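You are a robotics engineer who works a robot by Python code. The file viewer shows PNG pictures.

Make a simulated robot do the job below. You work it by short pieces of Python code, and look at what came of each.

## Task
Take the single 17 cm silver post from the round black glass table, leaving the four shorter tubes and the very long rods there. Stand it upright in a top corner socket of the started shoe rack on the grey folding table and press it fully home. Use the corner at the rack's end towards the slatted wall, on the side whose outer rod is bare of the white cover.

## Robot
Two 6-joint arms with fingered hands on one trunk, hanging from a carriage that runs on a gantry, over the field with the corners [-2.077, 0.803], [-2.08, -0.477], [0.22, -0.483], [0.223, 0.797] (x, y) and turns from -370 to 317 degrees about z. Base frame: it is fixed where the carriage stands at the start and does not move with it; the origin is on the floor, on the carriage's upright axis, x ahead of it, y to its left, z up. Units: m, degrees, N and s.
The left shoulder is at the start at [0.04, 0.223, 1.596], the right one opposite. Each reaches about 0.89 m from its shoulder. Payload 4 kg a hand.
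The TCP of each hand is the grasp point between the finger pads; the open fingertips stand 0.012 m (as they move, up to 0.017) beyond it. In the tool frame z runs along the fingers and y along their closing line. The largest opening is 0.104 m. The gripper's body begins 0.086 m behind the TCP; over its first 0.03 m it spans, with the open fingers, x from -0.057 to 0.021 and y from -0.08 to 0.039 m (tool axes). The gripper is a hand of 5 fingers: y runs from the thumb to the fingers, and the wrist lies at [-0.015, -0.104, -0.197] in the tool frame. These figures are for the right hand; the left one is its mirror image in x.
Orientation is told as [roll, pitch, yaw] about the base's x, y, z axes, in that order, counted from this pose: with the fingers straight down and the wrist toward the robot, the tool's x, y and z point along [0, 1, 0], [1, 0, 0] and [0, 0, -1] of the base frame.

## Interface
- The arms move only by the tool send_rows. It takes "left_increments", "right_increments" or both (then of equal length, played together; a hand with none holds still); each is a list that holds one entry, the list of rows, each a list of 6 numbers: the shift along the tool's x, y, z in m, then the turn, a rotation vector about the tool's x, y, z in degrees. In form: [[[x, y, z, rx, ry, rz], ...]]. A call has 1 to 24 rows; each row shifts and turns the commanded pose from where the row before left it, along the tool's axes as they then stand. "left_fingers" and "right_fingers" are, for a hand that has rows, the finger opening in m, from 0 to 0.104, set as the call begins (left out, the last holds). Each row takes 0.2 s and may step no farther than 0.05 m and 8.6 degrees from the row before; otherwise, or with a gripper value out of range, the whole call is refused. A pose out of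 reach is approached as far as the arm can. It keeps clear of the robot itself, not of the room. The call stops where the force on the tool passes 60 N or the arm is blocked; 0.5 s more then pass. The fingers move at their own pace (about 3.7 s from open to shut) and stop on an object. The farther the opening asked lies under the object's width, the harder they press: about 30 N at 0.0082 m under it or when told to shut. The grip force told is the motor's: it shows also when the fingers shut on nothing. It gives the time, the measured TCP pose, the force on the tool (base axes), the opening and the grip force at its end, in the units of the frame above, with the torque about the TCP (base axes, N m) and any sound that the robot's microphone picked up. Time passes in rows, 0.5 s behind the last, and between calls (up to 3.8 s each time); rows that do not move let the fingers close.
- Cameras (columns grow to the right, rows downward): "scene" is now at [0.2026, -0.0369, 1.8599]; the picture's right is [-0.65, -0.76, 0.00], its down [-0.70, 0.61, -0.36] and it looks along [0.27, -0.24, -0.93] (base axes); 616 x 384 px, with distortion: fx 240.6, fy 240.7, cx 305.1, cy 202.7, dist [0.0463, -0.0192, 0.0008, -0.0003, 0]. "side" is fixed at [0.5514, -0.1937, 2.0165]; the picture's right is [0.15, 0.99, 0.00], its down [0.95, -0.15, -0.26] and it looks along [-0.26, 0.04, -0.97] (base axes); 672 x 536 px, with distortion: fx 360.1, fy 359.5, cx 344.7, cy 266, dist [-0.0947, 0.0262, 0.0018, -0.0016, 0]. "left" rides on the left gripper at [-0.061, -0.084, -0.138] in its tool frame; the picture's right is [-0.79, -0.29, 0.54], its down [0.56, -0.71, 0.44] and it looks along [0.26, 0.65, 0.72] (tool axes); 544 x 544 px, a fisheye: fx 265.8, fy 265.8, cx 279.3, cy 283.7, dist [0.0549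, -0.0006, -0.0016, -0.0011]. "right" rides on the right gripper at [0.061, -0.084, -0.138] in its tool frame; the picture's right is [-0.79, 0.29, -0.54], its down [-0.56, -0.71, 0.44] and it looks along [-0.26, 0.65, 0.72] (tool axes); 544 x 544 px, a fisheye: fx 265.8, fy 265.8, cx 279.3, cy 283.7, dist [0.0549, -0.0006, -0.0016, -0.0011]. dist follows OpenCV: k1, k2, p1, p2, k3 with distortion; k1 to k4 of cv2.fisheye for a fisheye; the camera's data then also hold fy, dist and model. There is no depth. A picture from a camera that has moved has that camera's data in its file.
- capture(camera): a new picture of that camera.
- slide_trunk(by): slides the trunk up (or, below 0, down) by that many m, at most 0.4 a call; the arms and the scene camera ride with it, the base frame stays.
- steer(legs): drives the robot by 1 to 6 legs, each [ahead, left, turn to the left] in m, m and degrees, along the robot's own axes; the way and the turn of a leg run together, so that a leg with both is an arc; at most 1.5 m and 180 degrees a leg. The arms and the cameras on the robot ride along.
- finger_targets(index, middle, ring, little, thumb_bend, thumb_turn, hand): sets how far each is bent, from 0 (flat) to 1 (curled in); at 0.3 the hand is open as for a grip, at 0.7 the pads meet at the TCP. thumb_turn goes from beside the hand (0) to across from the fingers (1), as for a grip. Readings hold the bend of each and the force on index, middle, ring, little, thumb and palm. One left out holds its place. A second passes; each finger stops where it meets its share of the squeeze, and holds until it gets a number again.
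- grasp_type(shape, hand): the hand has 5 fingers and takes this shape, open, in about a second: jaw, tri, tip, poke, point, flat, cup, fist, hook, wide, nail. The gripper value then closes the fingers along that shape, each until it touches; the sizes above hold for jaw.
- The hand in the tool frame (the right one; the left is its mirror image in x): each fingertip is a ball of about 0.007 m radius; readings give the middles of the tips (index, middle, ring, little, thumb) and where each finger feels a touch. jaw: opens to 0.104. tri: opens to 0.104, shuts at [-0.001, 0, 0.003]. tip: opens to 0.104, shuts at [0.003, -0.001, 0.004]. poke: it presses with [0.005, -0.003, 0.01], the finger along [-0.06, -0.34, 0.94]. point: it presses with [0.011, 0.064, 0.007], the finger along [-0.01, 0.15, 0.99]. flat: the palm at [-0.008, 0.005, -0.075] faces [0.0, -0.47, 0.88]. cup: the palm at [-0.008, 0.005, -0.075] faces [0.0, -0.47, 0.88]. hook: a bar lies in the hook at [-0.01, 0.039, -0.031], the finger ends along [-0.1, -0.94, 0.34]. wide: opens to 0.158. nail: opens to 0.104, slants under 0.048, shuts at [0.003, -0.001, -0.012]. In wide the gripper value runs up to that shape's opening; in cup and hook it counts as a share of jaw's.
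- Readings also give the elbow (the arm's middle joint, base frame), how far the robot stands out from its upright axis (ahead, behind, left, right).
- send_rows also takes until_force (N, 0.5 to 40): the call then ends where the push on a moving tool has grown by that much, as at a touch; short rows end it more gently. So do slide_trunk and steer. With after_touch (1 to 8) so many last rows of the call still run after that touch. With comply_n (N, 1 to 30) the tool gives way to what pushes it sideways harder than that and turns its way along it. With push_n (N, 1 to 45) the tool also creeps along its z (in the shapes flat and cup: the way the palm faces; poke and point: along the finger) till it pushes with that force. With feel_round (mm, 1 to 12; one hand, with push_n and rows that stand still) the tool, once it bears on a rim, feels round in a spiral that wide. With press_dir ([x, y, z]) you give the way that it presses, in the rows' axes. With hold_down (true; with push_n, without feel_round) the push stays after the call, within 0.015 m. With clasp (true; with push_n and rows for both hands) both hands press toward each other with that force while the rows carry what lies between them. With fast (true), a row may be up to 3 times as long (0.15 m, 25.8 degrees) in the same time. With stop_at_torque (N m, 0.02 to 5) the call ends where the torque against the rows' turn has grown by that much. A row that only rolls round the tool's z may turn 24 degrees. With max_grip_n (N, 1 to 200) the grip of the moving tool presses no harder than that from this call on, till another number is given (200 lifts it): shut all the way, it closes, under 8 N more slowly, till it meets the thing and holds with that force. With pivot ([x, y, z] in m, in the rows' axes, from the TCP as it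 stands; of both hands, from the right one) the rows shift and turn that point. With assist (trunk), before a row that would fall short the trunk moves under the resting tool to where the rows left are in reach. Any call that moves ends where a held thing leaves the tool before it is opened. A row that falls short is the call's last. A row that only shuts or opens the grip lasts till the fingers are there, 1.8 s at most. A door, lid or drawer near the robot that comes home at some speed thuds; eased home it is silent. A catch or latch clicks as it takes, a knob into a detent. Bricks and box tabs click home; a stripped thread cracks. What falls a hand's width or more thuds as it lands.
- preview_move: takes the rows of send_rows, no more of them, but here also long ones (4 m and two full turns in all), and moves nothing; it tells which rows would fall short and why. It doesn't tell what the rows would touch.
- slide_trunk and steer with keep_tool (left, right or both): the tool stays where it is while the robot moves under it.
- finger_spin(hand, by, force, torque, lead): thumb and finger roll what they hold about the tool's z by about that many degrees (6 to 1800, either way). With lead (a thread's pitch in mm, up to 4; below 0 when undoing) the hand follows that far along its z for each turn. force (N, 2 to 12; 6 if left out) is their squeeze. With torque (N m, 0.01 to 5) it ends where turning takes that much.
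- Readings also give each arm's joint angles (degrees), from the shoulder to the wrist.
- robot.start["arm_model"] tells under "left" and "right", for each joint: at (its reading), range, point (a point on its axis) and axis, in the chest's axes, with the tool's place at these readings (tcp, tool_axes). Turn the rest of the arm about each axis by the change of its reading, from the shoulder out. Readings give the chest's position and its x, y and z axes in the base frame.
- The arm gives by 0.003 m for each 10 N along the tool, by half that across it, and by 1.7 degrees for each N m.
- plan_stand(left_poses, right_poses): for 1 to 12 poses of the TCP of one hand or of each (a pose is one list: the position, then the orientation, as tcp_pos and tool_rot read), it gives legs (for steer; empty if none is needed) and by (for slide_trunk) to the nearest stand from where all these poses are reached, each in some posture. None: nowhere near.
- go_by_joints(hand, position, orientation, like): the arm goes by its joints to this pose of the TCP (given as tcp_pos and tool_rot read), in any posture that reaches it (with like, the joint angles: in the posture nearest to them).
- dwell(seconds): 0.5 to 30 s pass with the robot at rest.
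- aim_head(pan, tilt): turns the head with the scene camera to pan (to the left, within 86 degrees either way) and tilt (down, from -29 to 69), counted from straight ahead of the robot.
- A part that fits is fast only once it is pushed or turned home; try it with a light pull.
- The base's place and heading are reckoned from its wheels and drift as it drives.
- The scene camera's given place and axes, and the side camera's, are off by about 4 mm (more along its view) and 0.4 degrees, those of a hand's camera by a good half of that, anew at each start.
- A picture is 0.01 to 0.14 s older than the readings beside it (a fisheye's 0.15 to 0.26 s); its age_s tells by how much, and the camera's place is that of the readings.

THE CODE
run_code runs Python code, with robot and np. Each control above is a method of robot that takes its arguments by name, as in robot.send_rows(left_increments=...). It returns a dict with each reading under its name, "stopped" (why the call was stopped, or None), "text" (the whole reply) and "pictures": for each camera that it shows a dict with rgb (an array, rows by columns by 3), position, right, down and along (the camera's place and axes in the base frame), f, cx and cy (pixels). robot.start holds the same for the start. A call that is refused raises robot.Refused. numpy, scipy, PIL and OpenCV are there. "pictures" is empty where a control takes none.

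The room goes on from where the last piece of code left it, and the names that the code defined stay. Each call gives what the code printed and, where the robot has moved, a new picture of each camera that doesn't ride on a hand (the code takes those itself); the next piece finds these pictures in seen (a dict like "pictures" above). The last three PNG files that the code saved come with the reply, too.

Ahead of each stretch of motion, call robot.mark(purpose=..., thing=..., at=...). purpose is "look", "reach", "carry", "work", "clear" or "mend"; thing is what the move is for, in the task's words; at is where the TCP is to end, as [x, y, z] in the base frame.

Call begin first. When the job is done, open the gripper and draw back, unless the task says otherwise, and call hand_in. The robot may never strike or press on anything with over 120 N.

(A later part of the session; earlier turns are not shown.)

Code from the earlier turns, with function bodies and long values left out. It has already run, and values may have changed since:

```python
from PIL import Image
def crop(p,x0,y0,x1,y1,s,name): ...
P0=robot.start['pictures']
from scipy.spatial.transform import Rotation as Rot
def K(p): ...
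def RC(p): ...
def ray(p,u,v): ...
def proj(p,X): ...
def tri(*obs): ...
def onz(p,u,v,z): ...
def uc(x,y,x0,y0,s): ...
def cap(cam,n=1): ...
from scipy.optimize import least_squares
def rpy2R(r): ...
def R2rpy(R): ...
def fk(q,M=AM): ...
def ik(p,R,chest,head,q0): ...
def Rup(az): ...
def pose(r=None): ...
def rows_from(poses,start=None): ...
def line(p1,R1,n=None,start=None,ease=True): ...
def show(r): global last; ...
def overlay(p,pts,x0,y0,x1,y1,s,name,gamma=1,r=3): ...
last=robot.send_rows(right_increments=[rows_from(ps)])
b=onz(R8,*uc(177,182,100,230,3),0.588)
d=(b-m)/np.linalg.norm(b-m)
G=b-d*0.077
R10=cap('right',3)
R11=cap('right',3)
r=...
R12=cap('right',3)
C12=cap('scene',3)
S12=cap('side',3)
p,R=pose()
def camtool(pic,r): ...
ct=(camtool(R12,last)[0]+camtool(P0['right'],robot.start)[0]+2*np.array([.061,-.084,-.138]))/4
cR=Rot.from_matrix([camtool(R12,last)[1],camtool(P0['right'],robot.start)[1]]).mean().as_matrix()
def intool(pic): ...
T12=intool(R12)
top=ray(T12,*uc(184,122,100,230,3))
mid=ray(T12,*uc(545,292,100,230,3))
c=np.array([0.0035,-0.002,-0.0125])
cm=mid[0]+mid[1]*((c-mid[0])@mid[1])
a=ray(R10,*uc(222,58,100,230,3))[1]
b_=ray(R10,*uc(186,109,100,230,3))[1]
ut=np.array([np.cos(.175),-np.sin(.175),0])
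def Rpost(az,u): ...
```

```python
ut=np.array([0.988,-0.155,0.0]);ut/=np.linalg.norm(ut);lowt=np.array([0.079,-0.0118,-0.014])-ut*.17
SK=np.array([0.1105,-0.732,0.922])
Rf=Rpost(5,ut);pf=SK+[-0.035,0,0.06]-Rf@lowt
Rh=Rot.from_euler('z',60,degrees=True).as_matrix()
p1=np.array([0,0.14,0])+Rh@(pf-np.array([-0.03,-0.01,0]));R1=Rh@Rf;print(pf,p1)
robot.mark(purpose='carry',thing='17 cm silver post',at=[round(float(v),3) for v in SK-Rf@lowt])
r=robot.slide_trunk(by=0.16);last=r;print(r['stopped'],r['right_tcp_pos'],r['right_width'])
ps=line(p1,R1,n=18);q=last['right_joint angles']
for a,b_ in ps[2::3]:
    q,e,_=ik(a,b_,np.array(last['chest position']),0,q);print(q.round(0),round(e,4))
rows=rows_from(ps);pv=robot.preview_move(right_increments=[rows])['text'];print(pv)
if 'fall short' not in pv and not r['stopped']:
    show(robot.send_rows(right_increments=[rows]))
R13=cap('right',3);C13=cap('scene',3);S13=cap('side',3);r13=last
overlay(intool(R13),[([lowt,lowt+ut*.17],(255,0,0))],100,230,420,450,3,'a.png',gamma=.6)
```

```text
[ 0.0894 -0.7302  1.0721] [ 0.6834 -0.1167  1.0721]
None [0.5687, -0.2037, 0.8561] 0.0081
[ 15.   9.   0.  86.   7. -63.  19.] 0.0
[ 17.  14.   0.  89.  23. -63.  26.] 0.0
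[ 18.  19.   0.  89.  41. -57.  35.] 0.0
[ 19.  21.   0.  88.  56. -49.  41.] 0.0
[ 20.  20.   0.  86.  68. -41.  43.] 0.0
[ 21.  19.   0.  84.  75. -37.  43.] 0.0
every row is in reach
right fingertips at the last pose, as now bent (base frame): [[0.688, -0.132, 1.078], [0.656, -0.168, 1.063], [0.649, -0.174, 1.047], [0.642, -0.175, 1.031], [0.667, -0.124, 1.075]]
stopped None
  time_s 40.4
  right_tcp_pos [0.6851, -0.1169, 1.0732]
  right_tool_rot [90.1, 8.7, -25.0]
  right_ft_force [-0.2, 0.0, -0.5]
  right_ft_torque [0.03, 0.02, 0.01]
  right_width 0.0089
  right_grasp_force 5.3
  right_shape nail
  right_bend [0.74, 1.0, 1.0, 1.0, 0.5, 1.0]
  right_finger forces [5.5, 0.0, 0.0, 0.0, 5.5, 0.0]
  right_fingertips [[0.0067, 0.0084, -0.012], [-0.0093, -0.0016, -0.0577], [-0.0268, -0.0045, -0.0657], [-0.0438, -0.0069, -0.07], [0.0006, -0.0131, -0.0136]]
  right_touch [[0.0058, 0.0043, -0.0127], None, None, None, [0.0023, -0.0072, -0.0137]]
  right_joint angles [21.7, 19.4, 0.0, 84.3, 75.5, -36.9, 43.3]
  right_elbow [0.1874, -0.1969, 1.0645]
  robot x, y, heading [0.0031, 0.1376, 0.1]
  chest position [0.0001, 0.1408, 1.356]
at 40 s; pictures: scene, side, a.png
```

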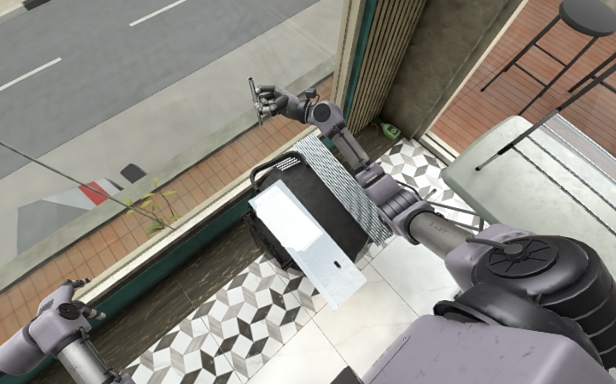

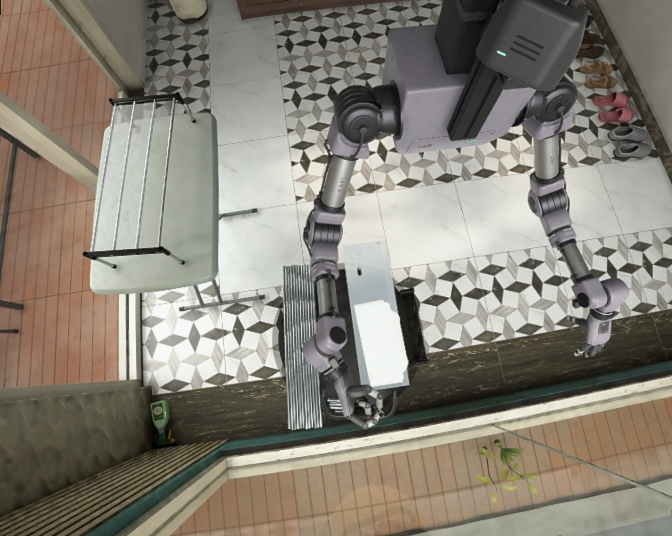

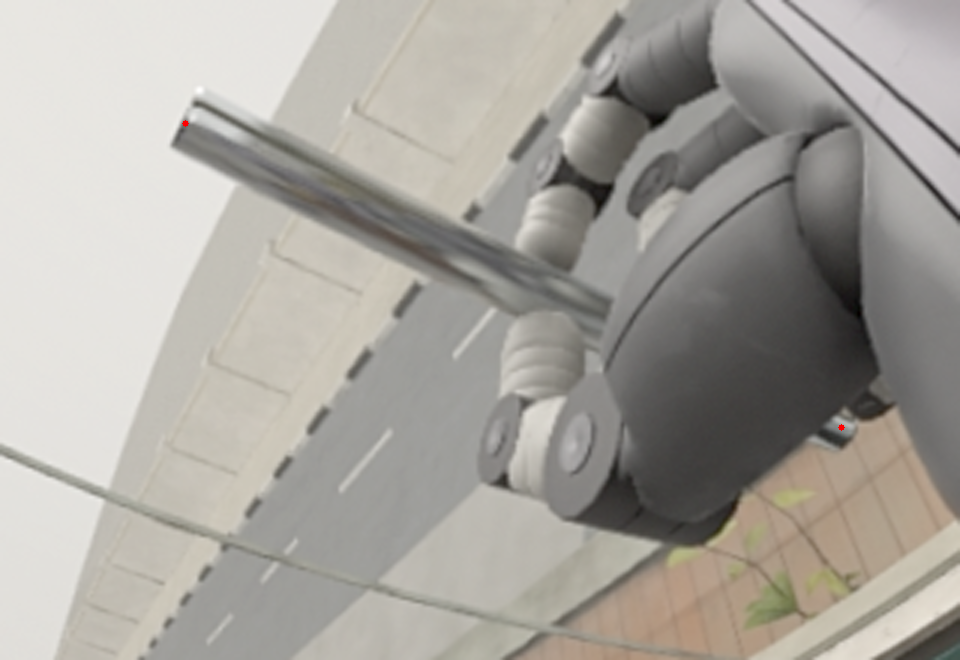

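```python
show(robot.steer(legs=[[0.051,-0.152,-60]]))
R14=cap('right',4);C14=cap('scene',4);S14=cap('side',4);r14=last
p,R=pose();print(p+R@lowt)
overlay(R14,[([SK],(0,255,0))],300,340,440,480,7,'a.png',gamma=.6)
overlay(C14,[],220,60,310,190,8,'b.png',gamma=.7)
overlay(S14,[],100,190,200,280,10,'c.png',gamma=.7)
```

```text
stopped None
  time_s 43.5
  right_tcp_pos [0.0896, -0.7299, 1.0729]
  right_tool_rot [89.8, 8.7, -84.8]
  right_ft_force [0.5, -0.1, -0.3]
  right_ft_torque [0.0, -0.01, 0.0]
  right_width 0.0084
  right_grasp_force 6.4
  right_shape nail
  right_bend [0.74, 1.0, 1.0, 1.0, 0.5, 1.0]
  right_finger forces [4.7, 0.0, 0.0, 0.1, 4.7, 0.1]
  right_fingertips [[0.0067, 0.0084, -0.012], [-0.0093, -0.0016, -0.0577], [-0.0268, -0.0045, -0.0657], [-0.0438, -0.0069, -0.07], [0.0006, -0.0131, -0.0136]]
  right_touch [[0.0063, 0.0039, -0.0115], None, None, None, [0.001, -0.0075, -0.0126]]
  right_joint angles [21.7, 19.4, 0.0, 84.2, 75.5, -37.0, 43.3]
  right_elbow [-0.2272, -0.3412, 1.0647]
  robot x, y, heading [-0.0292, -0.0096, -59.6]
  chest position [-0.0311, -0.0084, 1.3552]
[ 0.0754 -0.7321  0.9828]
at 44 s; pictures: scene, side, a.png, b.png, c.png
```

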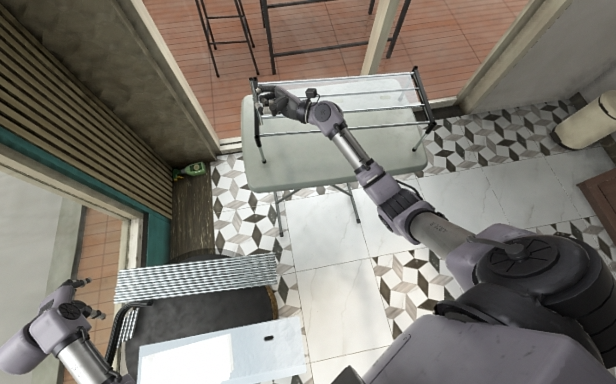

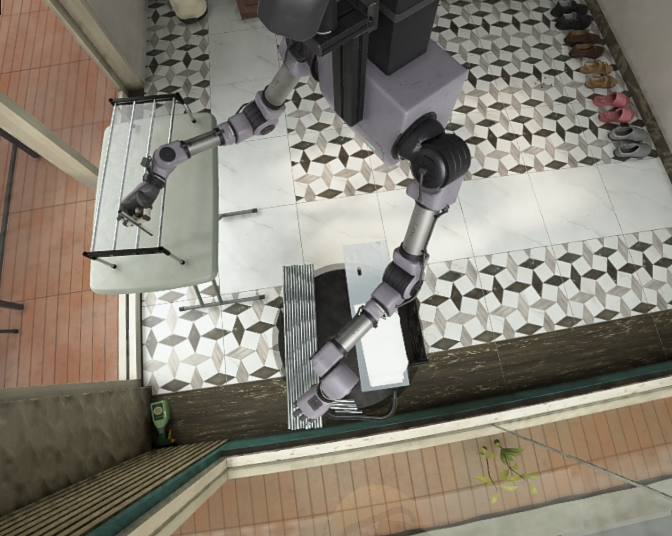

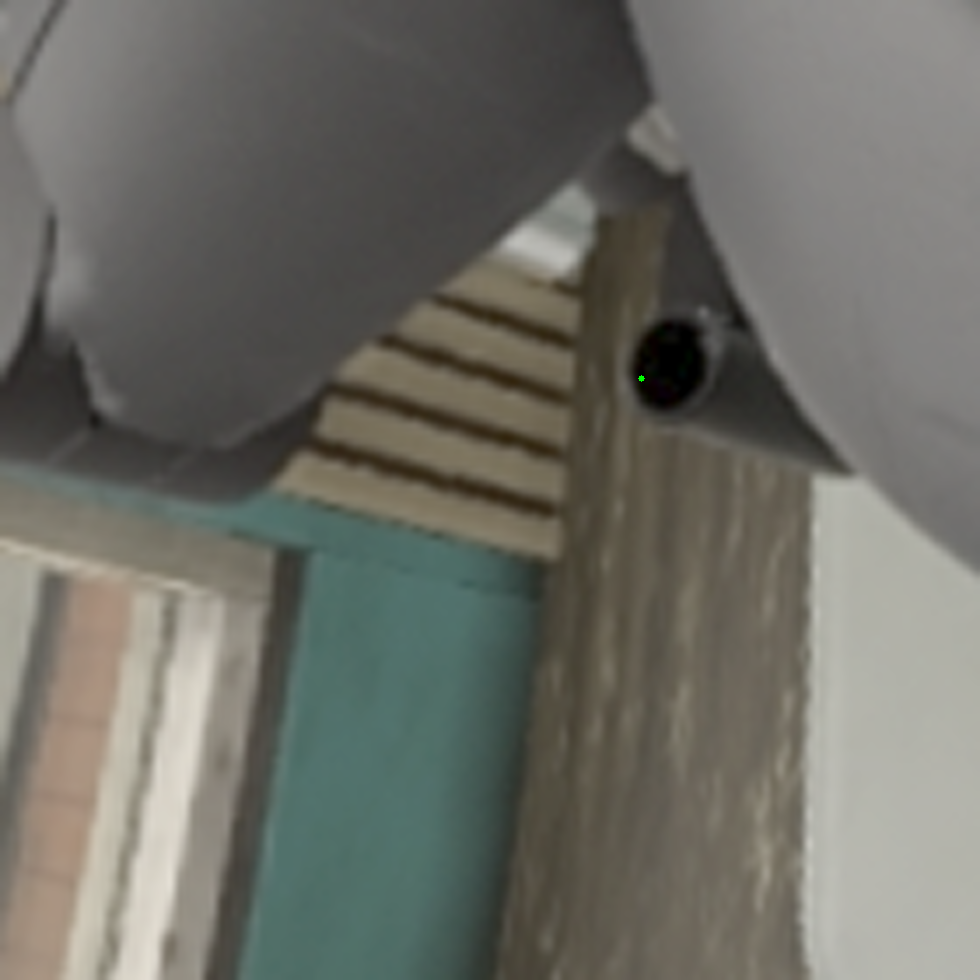

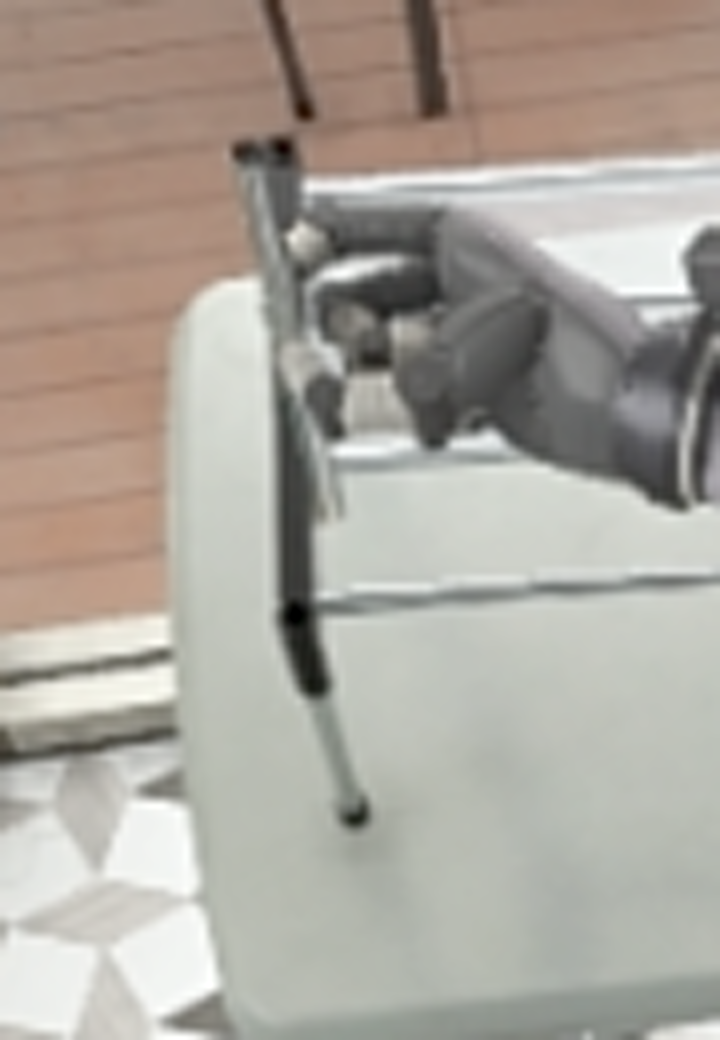

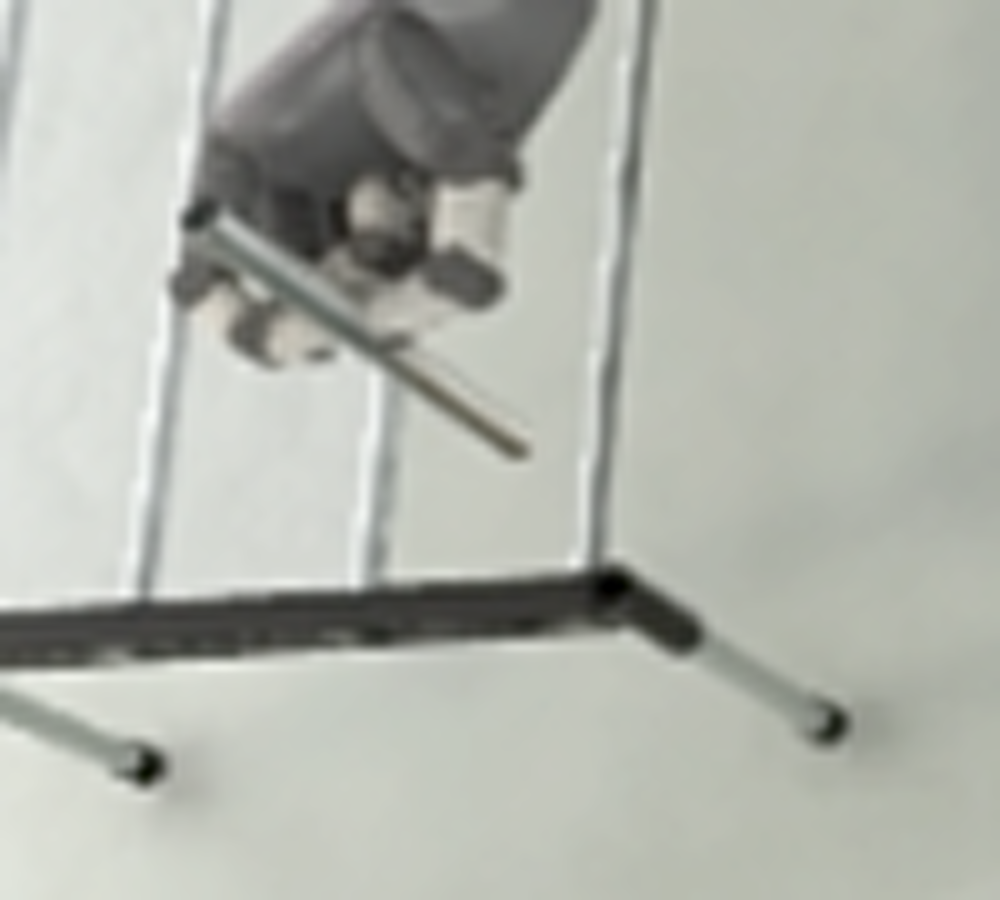

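```python
sk=[(R14,*uc(669,364,300,340,7)),(C14,*uc(295,614,220,60,8)),(S14,*uc(611,585,100,190,10))]
le=[(R14,*uc(561,236,300,340,7)),(C14,*uc(328,510,220,60,8)),(S14,*uc(522,446,100,190,10))]
te=[(R14,*uc(186,119,100,230,3)),(C14,*uc(246,152,220,60,8)),(S14,*uc(200,215,100,190,10))]
for sel in ((0,1,2),(0,1),(0,2),(1,2)):
    s_,es=tri(*[sk[i] for i in sel]);l_,el=tri(*[le[i] for i in sel]);t_,et=tri(*[te[i] for i in sel])
    print(sel,'sock',s_,es,'low',l_,el,'top',t_,et,'\n   diff',s_-l_,'post',t_-l_,np.linalg.norm(t_-l_))
print('foot',tri((C14,*uc(353,812,220,60,8)),(S14,*uc(827,724,100,190,10))))
def stretch(p,x0,y0,x1,y1,s,name,lo_=0,hi_=255,pts=()):
    q=dict(p);q['rgb']=np.clip((p['rgb'].astype(float)-lo_)*255/(hi_-lo_),0,255).astype(np.uint8);overlay(q,pts,x0,y0,x1,y1,s,name,r=2)
def circ(c,rad,n=16): return [np.array(c)+rad*np.array([np.cos(a),np.sin(a),0]) for a in np.linspace(0,2*np.pi,n,endpoint=False)]
def onray(o,X):
    a,d=ray(*o);return a+d*((X-a)@d)
s_=tri(*sk)[0];l_=tri(*le)[0];t_=tri(*te)[0]
stretch(R14,360,355,415,410,18,'a.png',0,200,[(circ(onray(le[0],l_),.0057),(255,0,0)),(circ(onray(sk[0],s_),.0065),(0,255,0))])
stretch(C14,245,110,275,145,26,'b.png',0,220,[(circ(onray(le[1],l_),.0057),(255,0,0)),(circ(onray(sk[1],s_),.0065),(0,255,0))])
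stretch(S14,138,222,172,256,26,'c.png',0,220,[(circ(onray(le[2],l_),.0057),(255,0,0)),(circ(onray(sk[2],s_),.0065),(0,255,0))])
```

```text
(0, 1, 2) sock [ 0.1064 -0.7346  0.9245] [0.0024, 0.0049, 0.0032] low [ 0.0803 -0.734   0.9845] [0.003, 0.0061, 0.0038] top [ 0.0776 -0.7337  1.1561] [0.0013, 0.0034, 0.0031] 
   diff [ 0.026  -0.0006 -0.06  ] post [-0.0027  0.0004  0.1716] 0.17162643492551455
(0, 1) sock [ 0.105  -0.7349  0.9273] [0.0034, 0.0034] low [ 0.0802 -0.7358  0.9852] [0.0044, 0.0044] top [ 0.079  -0.7363  1.1562] [0.0016, 0.0016] 
   diff [ 0.0248  0.001  -0.0579] post [-0.0012 -0.0004  0.171 ] 0.17098420711455728
(0, 2) sock [ 0.1064 -0.7335  0.9207] [0.0005, 0.0005] low [ 0.0796 -0.7328  0.9805] [0.0009, 0.0009] top [ 0.0759 -0.7325  1.1541] [0.0011, 0.0011] 
   diff [ 0.0268 -0.0008 -0.0598] post [-0.0036  0.0002  0.1736] 0.17362891381084086
(1, 2) sock [ 0.108  -0.732   0.9303] [0.0037, 0.0037] low [ 0.0832 -0.7286  0.9944] [0.004, 0.004] top [ 0.0791 -0.7287  1.162 ] [0.0024, 0.0024] 
   diff [ 0.0248 -0.0034 -0.0641] post [-0.0041 -0.0002  0.1676] 0.16764605665350418
foot (array([ 0.1095, -0.7318,  0.7685]), [0.0045, 0.0045])
at 44 s; pictures: a.png, b.png, c.png
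```

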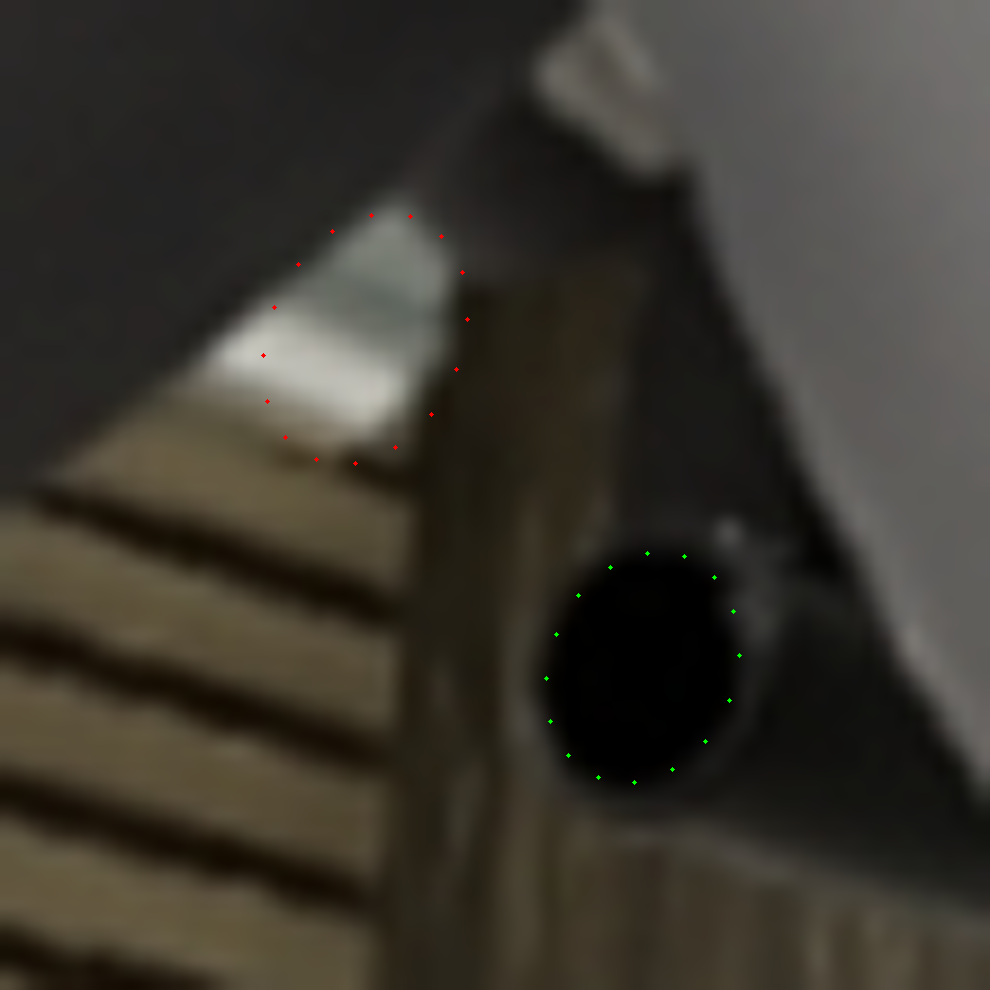

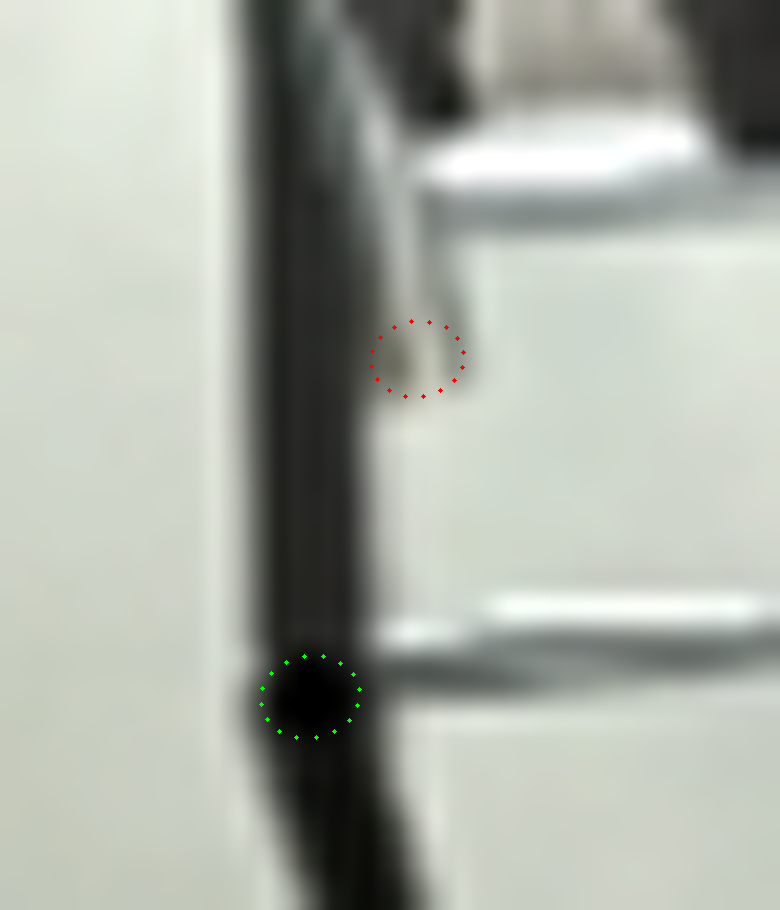

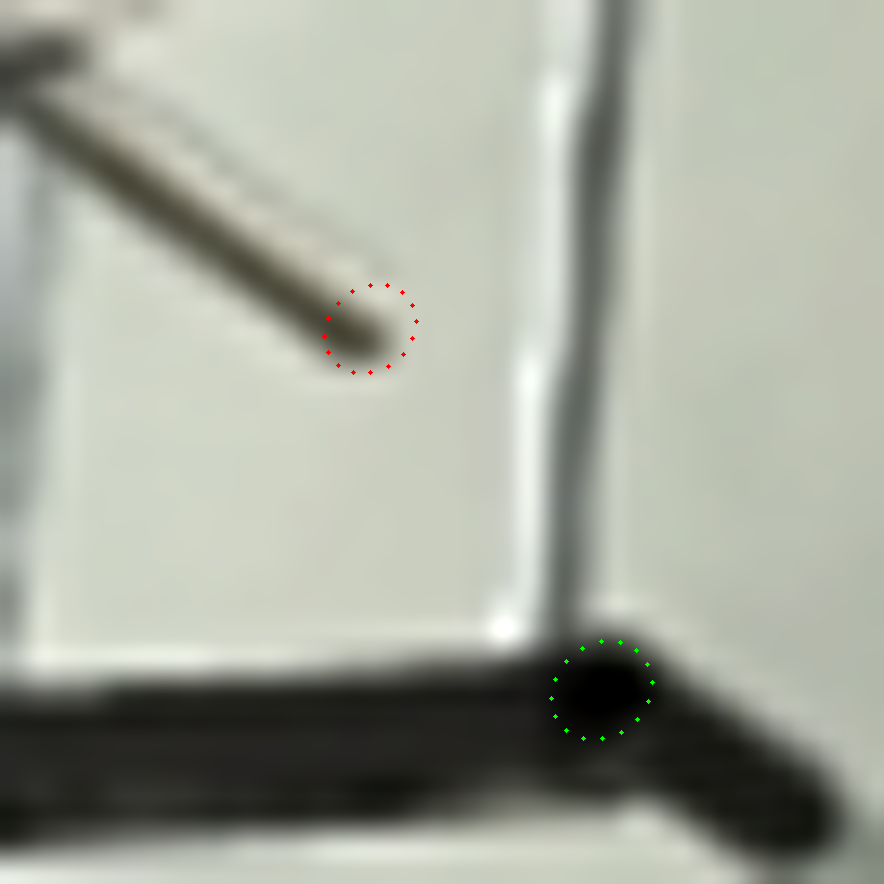

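```python
p,R=pose();lowt=R.T@(l_-p)
dR=Rot.from_euler('y',0.8,degrees=True).as_matrix();R1=dR@R
p1=l_+np.array([0.0265,-0.0006,-0.051])-R1@lowt
show(robot.send_rows(right_increments=[rows_from(line(p1,R1,n=6))]))
R15=cap('right',4);C15=cap('scene',4);S15=cap('side',4);r15=last
stretch(R15,360,355,415,410,18,'a.png',0,200)
stretch(C15,242,118,272,153,26,'b.png',0,220)
stretch(S15,142,229,176,263,26,'c.png',0,220)
```

```text
stopped None
  time_s 45.2
  right_tcp_pos [0.1154, -0.7319, 1.0211]
  right_tool_rot [89.1, 9.0, -85.1]
  right_ft_force [0.8, 0.1, 0.1]
  right_ft_torque [-0.03, 0.0, 0.03]
  right_width 0.0084
  right_grasp_force 5.9
  right_shape nail
  right_bend [0.74, 1.0, 1.0, 1.0, 0.5, 1.0]
  right_finger forces [4.7, 0.0, 0.0, 0.1, 4.7, 0.1]
  right_fingertips [[0.0067, 0.0084, -0.012], [-0.0093, -0.0016, -0.0577], [-0.0268, -0.0045, -0.0657], [-0.0438, -0.0069, -0.07], [0.0006, -0.0131, -0.0136]]
  right_touch [[0.0063, 0.0042, -0.0121], None, None, None, [0.0019, -0.008, -0.0133]]
  right_joint angles [24.5, 15.3, 0.0, 73.6, 80.8, -35.8, 30.6]
  right_elbow [-0.2, -0.342, 1.066]
  robot x, y, heading [-0.0293, -0.0097, -59.6]
  chest position [-0.0314, -0.0087, 1.3552]
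at 45 s; pictures: scene, side, a.png, b.png, c.png
```

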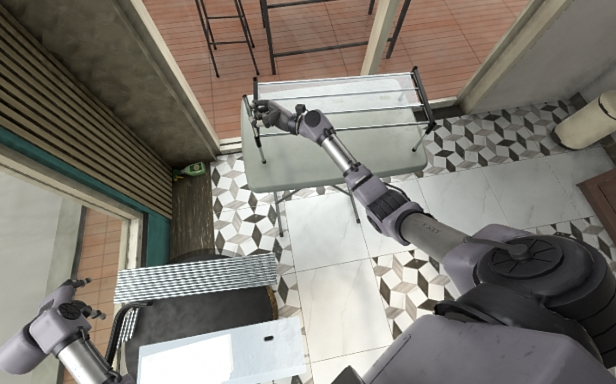

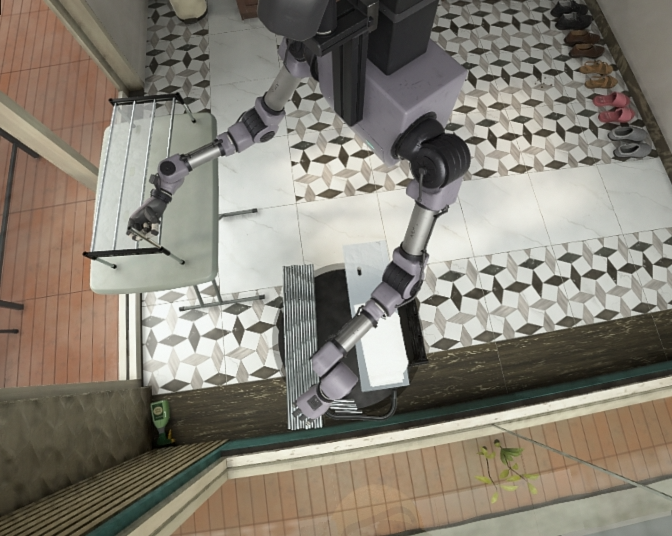

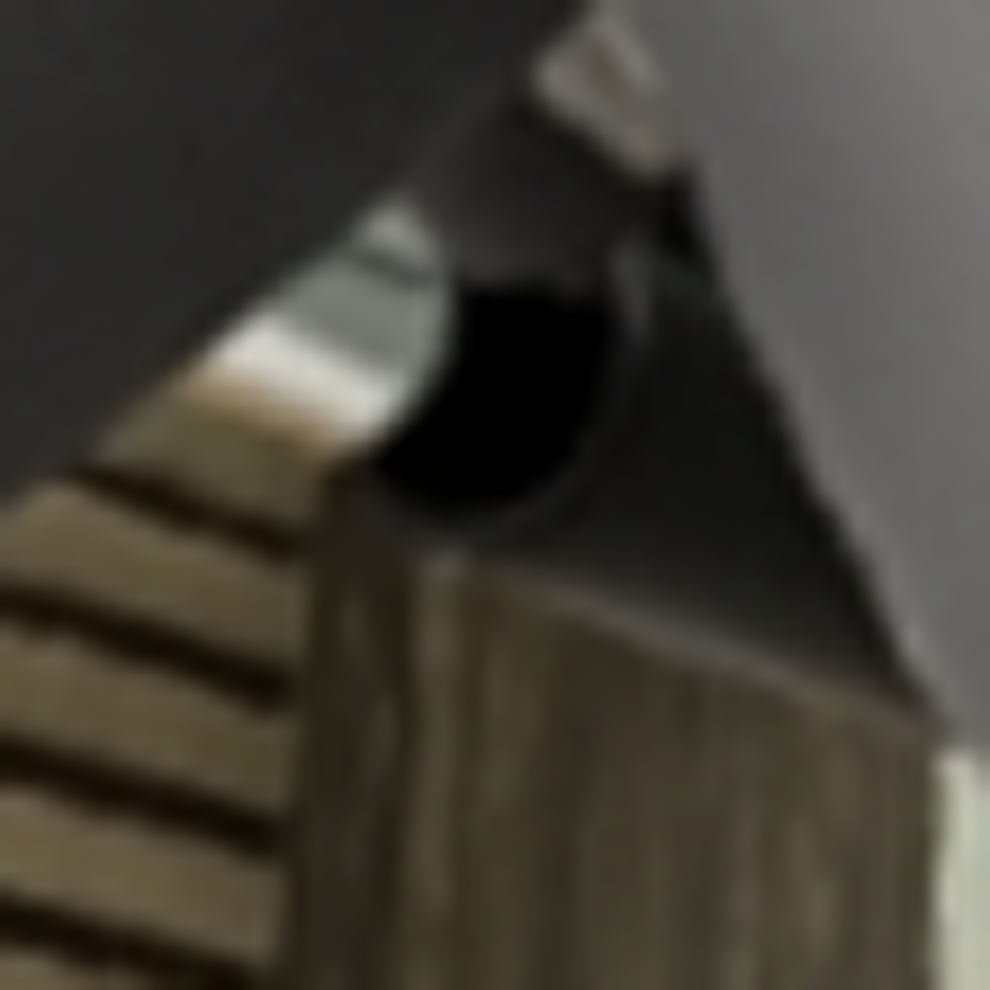

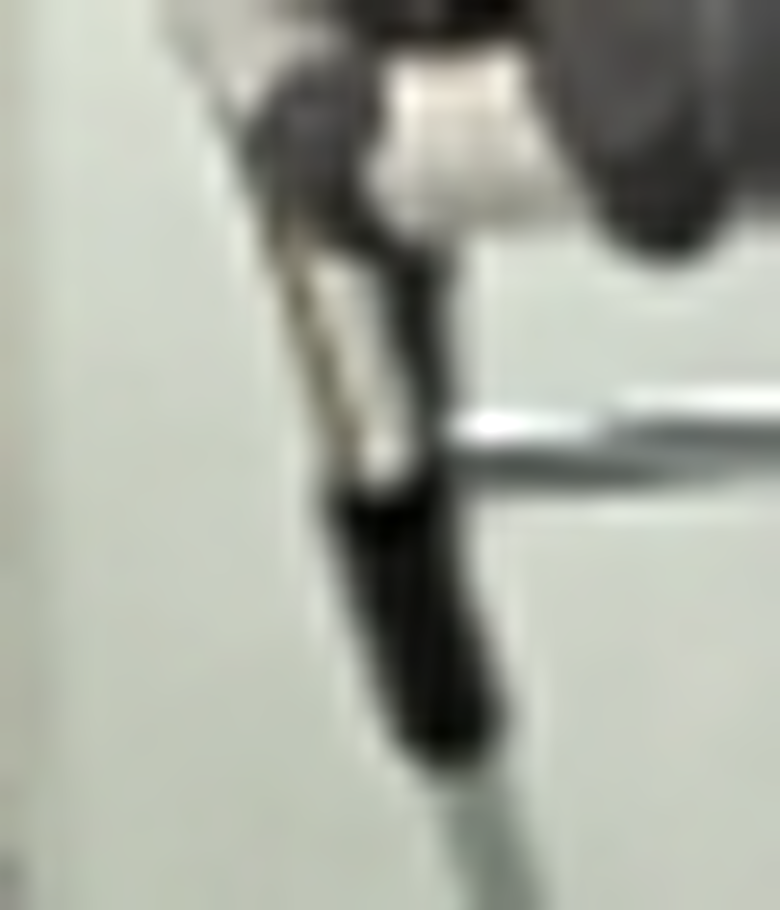

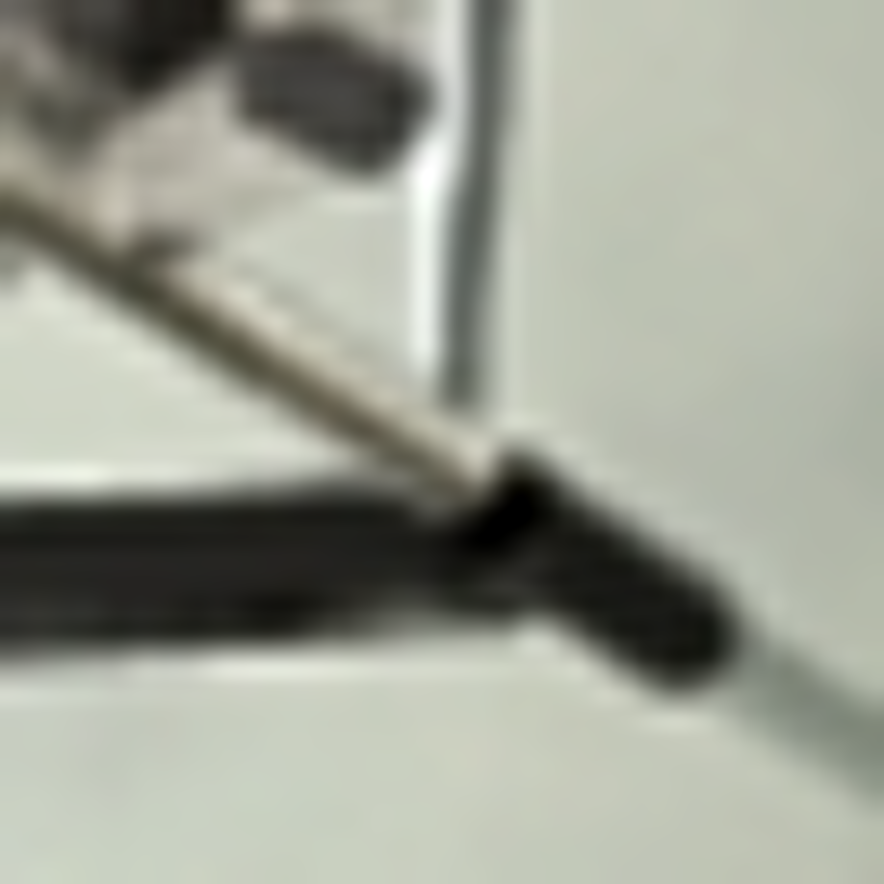

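```python
def fitc(p,pts,z,rad=None):
    P=np.array([onz(p,*uv,z) for uv in pts])[:,:2]
    f=lambda x:np.linalg.norm(P-x[:2],axis=1)-(rad or x[2])
    s=least_squares(f,np.r_[P.mean(0),.006]);return np.r_[s.x[:2],z],s.x[2],np.abs(s.fun).max()
pe=[uc(x,y,360,355,18) for x,y in((447,270),(452,310),(443,355),(420,400),(385,437),(340,458),(422,215))]
he=[uc(x,y,360,355,18) for x,y in((612,310),(607,365),(590,420),(555,472),(505,505),(455,515),(410,503),(378,470))]
print(fitc(R15,pe,.931),fitc(R15,he,.922))
pc=fitc(R15,pe,.931,.0058)[0];hc=fitc(R15,he,.922,.0067)[0];print(pc,hc)
le=[(R15,*proj(R15,pc)[0]),(C15,*uc(372,454,242,118,26)),(S15,*uc(455,474,142,229,26))]
sk2=[(R15,*proj(R15,hc)[0]),(C15,*sk[1][1:]),(S15,*sk[2][1:])]
for sel in ((0,1,2),(0,1),(0,2),(1,2)):
    s2,es=tri(*[sk2[i] for i in sel]);l2,el=tri(*[le[i] for i in sel]);print(sel,s2,s2-l2)
stretch(R15,360,355,415,410,18,'a.png',0,150,[(circ(pc,.0058),(255,0,0)),(circ(hc,.0067),(0,255,0)),(circ(pc-[0,0,.009],.0058),(255,255,0))])
```

```text
(array([ 0.1059, -0.7345,  0.931 ]), np.float64(0.006161945136648293), np.float64(0.00011578801987280254)) (array([ 0.1046, -0.7351,  0.922 ]), np.float64(0.0071532088706522095), np.float64(0.00010743004707737102))
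[ 0.1055 -0.7344  0.931 ] [ 0.1044 -0.7345  0.922 ]
(0, 1, 2) [ 0.1058 -0.7357  0.9233] [ 0.0002 -0.0009 -0.0106]
(0, 1) [ 0.1047 -0.7363  0.9258] [-0.0009 -0.0004 -0.0086]
(0, 2) [ 0.1059 -0.7345  0.9195] [ 0.0007 -0.0007 -0.0116]
(1, 2) [ 0.1075 -0.7326  0.9297] [ 0.0001 -0.0012 -0.0108]
at 45 s; pictures: a.png
```

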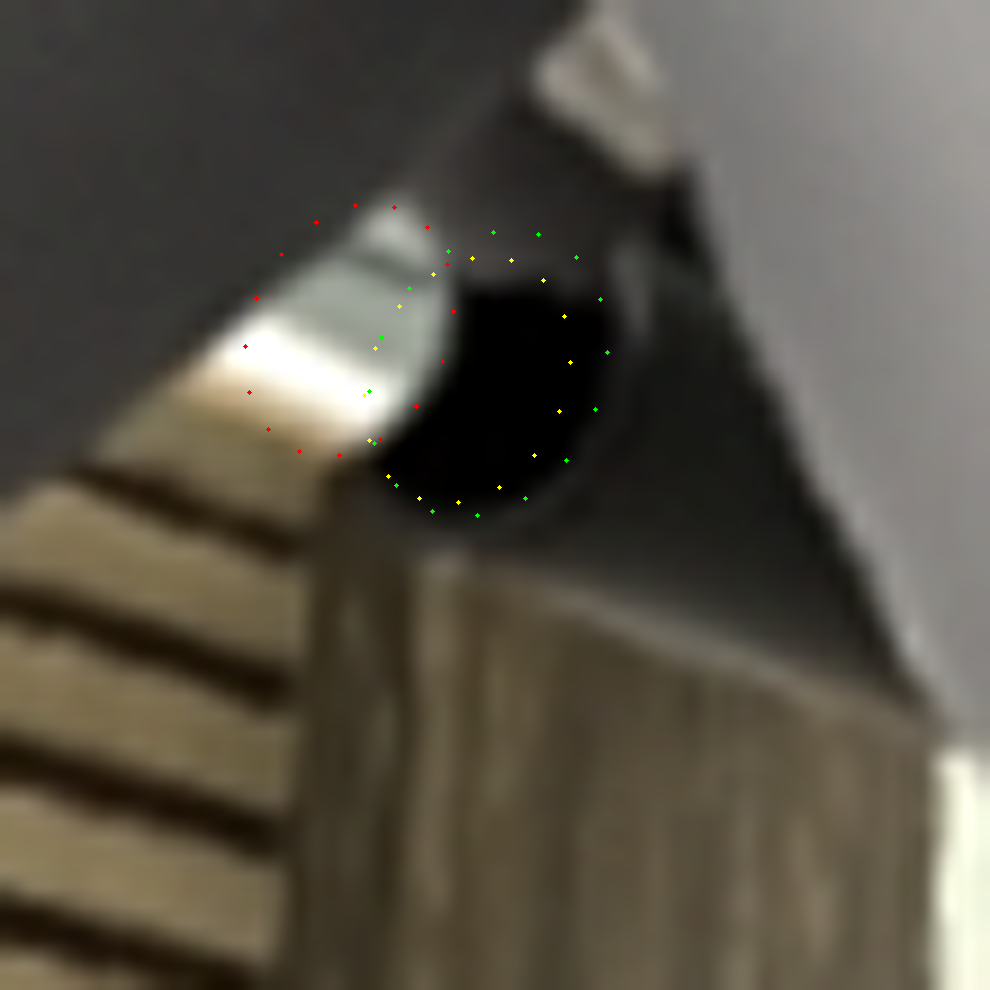

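```python
p,R=pose();ztouch=p[2]-0.0103
def wrows(ds):
    R=pose()[1];return [[float(v) for v in np.r_[R.T@np.array(d_),0,0,0]] for d_ in ds]
r=robot.send_rows(right_increments=[wrows([[-0.0001,-0.00035,-0.003]]*2+[[0,0,-0.0015]]*18)],until_force=2.5);show(r)
print('depth',ztouch-r['right_tcp_pos'][2])
R16=cap('right',4);C16=cap('scene',4);S16=cap('side',4);r16=last
stretch(R16,360,355,415,410,18,'a.png',0,200)
overlay(R16,[],100,230,420,450,3,'b.png',gamma=.6)
stretch(S16,115,210,195,275,12,'c.png',0,220)
```

```text
stopped stopped in row 10 (right hand): the force on the tool changed by as much as was asked; the commanded pose now lies on the row's line, as far along as the tool got
  time_s 47.8
  right_tcp_pos [0.1161, -0.7321, 1.0068]
  right_tool_rot [89.0, 9.0, -85.1]
  right_ft_force [-0.7, 0.1, -0.6]
  right_ft_torque [-0.03, 0.01, 0.02]
  right_width 0.0085
  right_grasp_force 6.0
  right_shape nail
  right_bend [0.75, 1.0, 1.0, 1.0, 0.5, 1.0]
  right_finger forces [5.0, 0.0, 0.1, 0.1, 5.0, 0.1]
  right_fingertips [[0.0067, 0.0084, -0.012], [-0.0093, -0.0016, -0.0577], [-0.0268, -0.0045, -0.0657], [-0.0438, -0.0069, -0.07], [0.0018, -0.0134, -0.0127]]
  right_touch [[0.0061, 0.0045, -0.0129], None, None, None, [0.0014, -0.0078, -0.0132]]
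  right_joint angles [25.1, 15.2, 0.0, 70.1, 84.7, -35.5, 25.7]
  right_elbow [-0.1993, -0.3456, 1.069]
  robot x, y, heading [-0.0293, -0.0098, -59.6]
  chest position [-0.0314, -0.0087, 1.3552]
depth 0.0040000000000000036
at 48 s; pictures: scene, side, a.png, b.png, c.png
```

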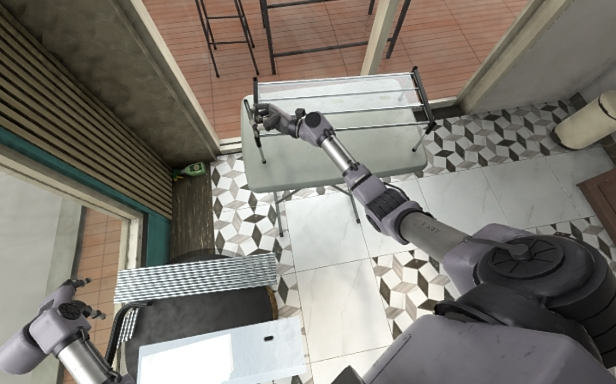

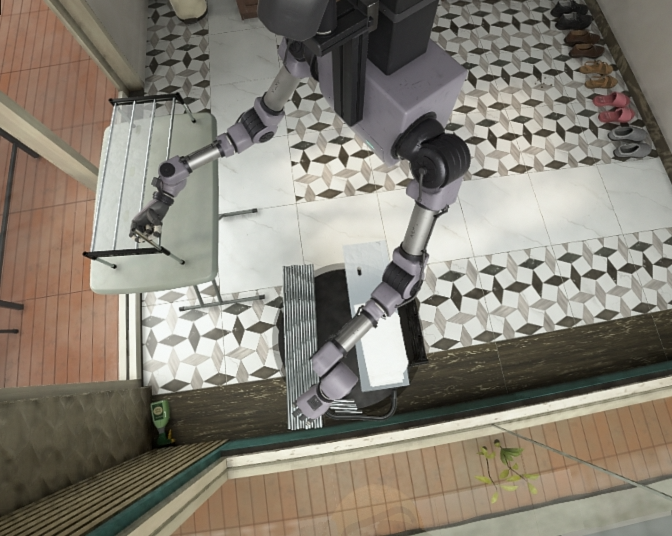

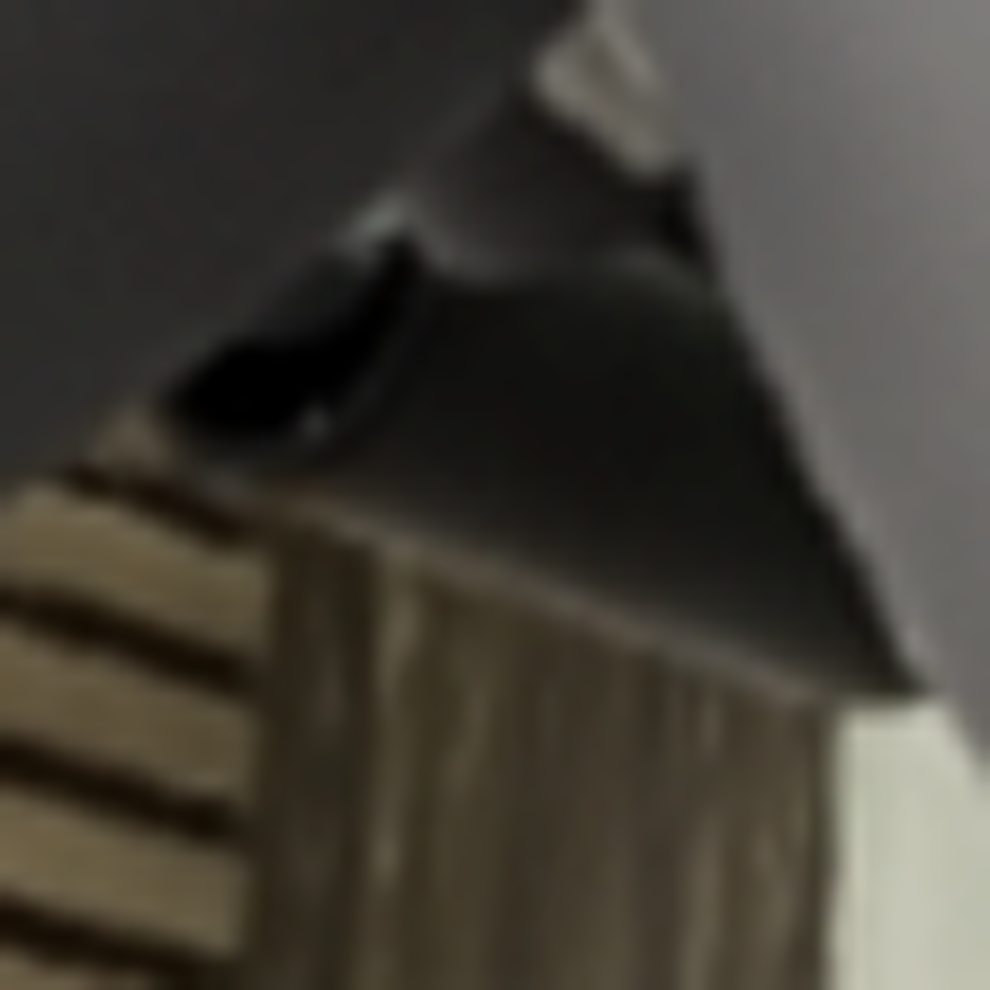

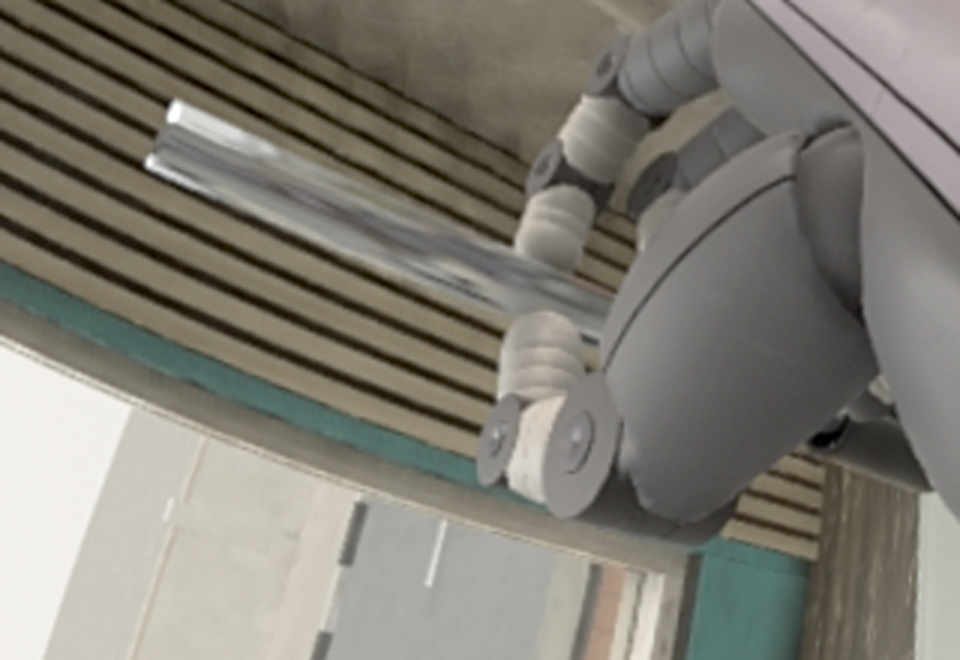

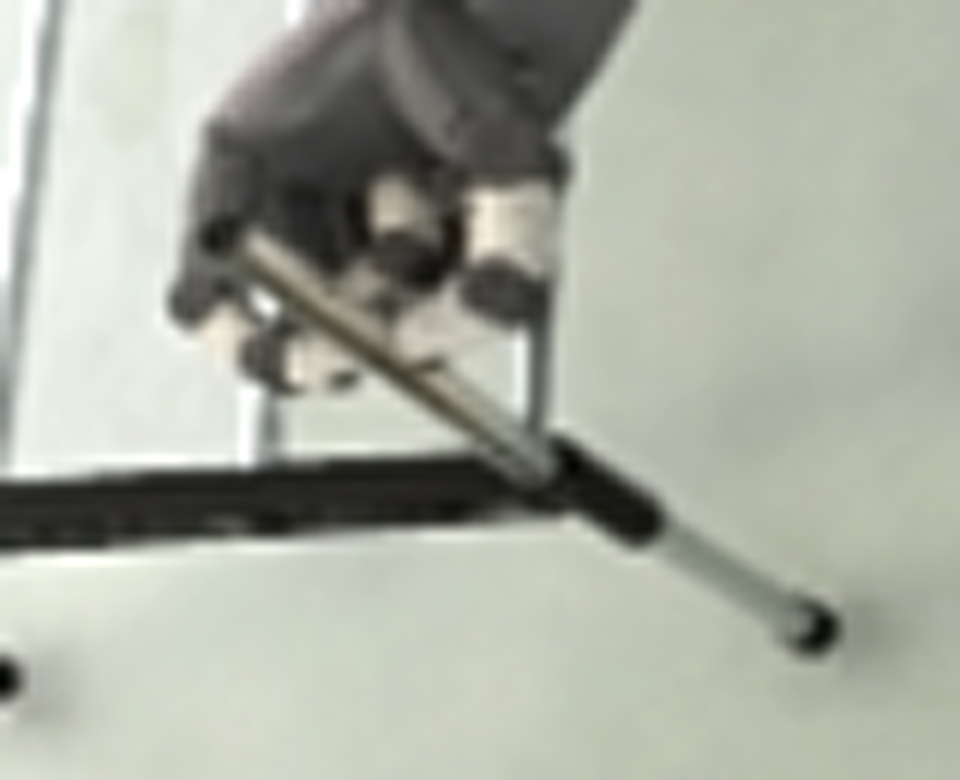

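```python
stretch(R15,135,245,195,305,14,'a.png',0,255);stretch(R16,135,245,195,305,14,'b.png',0,255)
a=np.hstack([np.array(Image.open('a.png')),np.array(Image.open('b.png'))])
stretch(S15,125,220,170,258,18,'a.png',0,200);stretch(S16,125,220,170,258,18,'b.png',0,200)
b_=np.hstack([np.array(Image.open('a.png')),np.array(Image.open('b.png'))])
stretch(C15,235,88,275,150,16,'a.png',0,230);stretch(C16,235,88,275,150,16,'b.png',0,230)
c_=np.hstack([np.array(Image.open('a.png')),np.array(Image.open('b.png'))])
Image.fromarray(a).save('a.png');Image.fromarray(b_).save('b.png');Image.fromarray(c_).save('c.png')
```

```text
at 48 s; pictures: a.png, b.png, c.png
```

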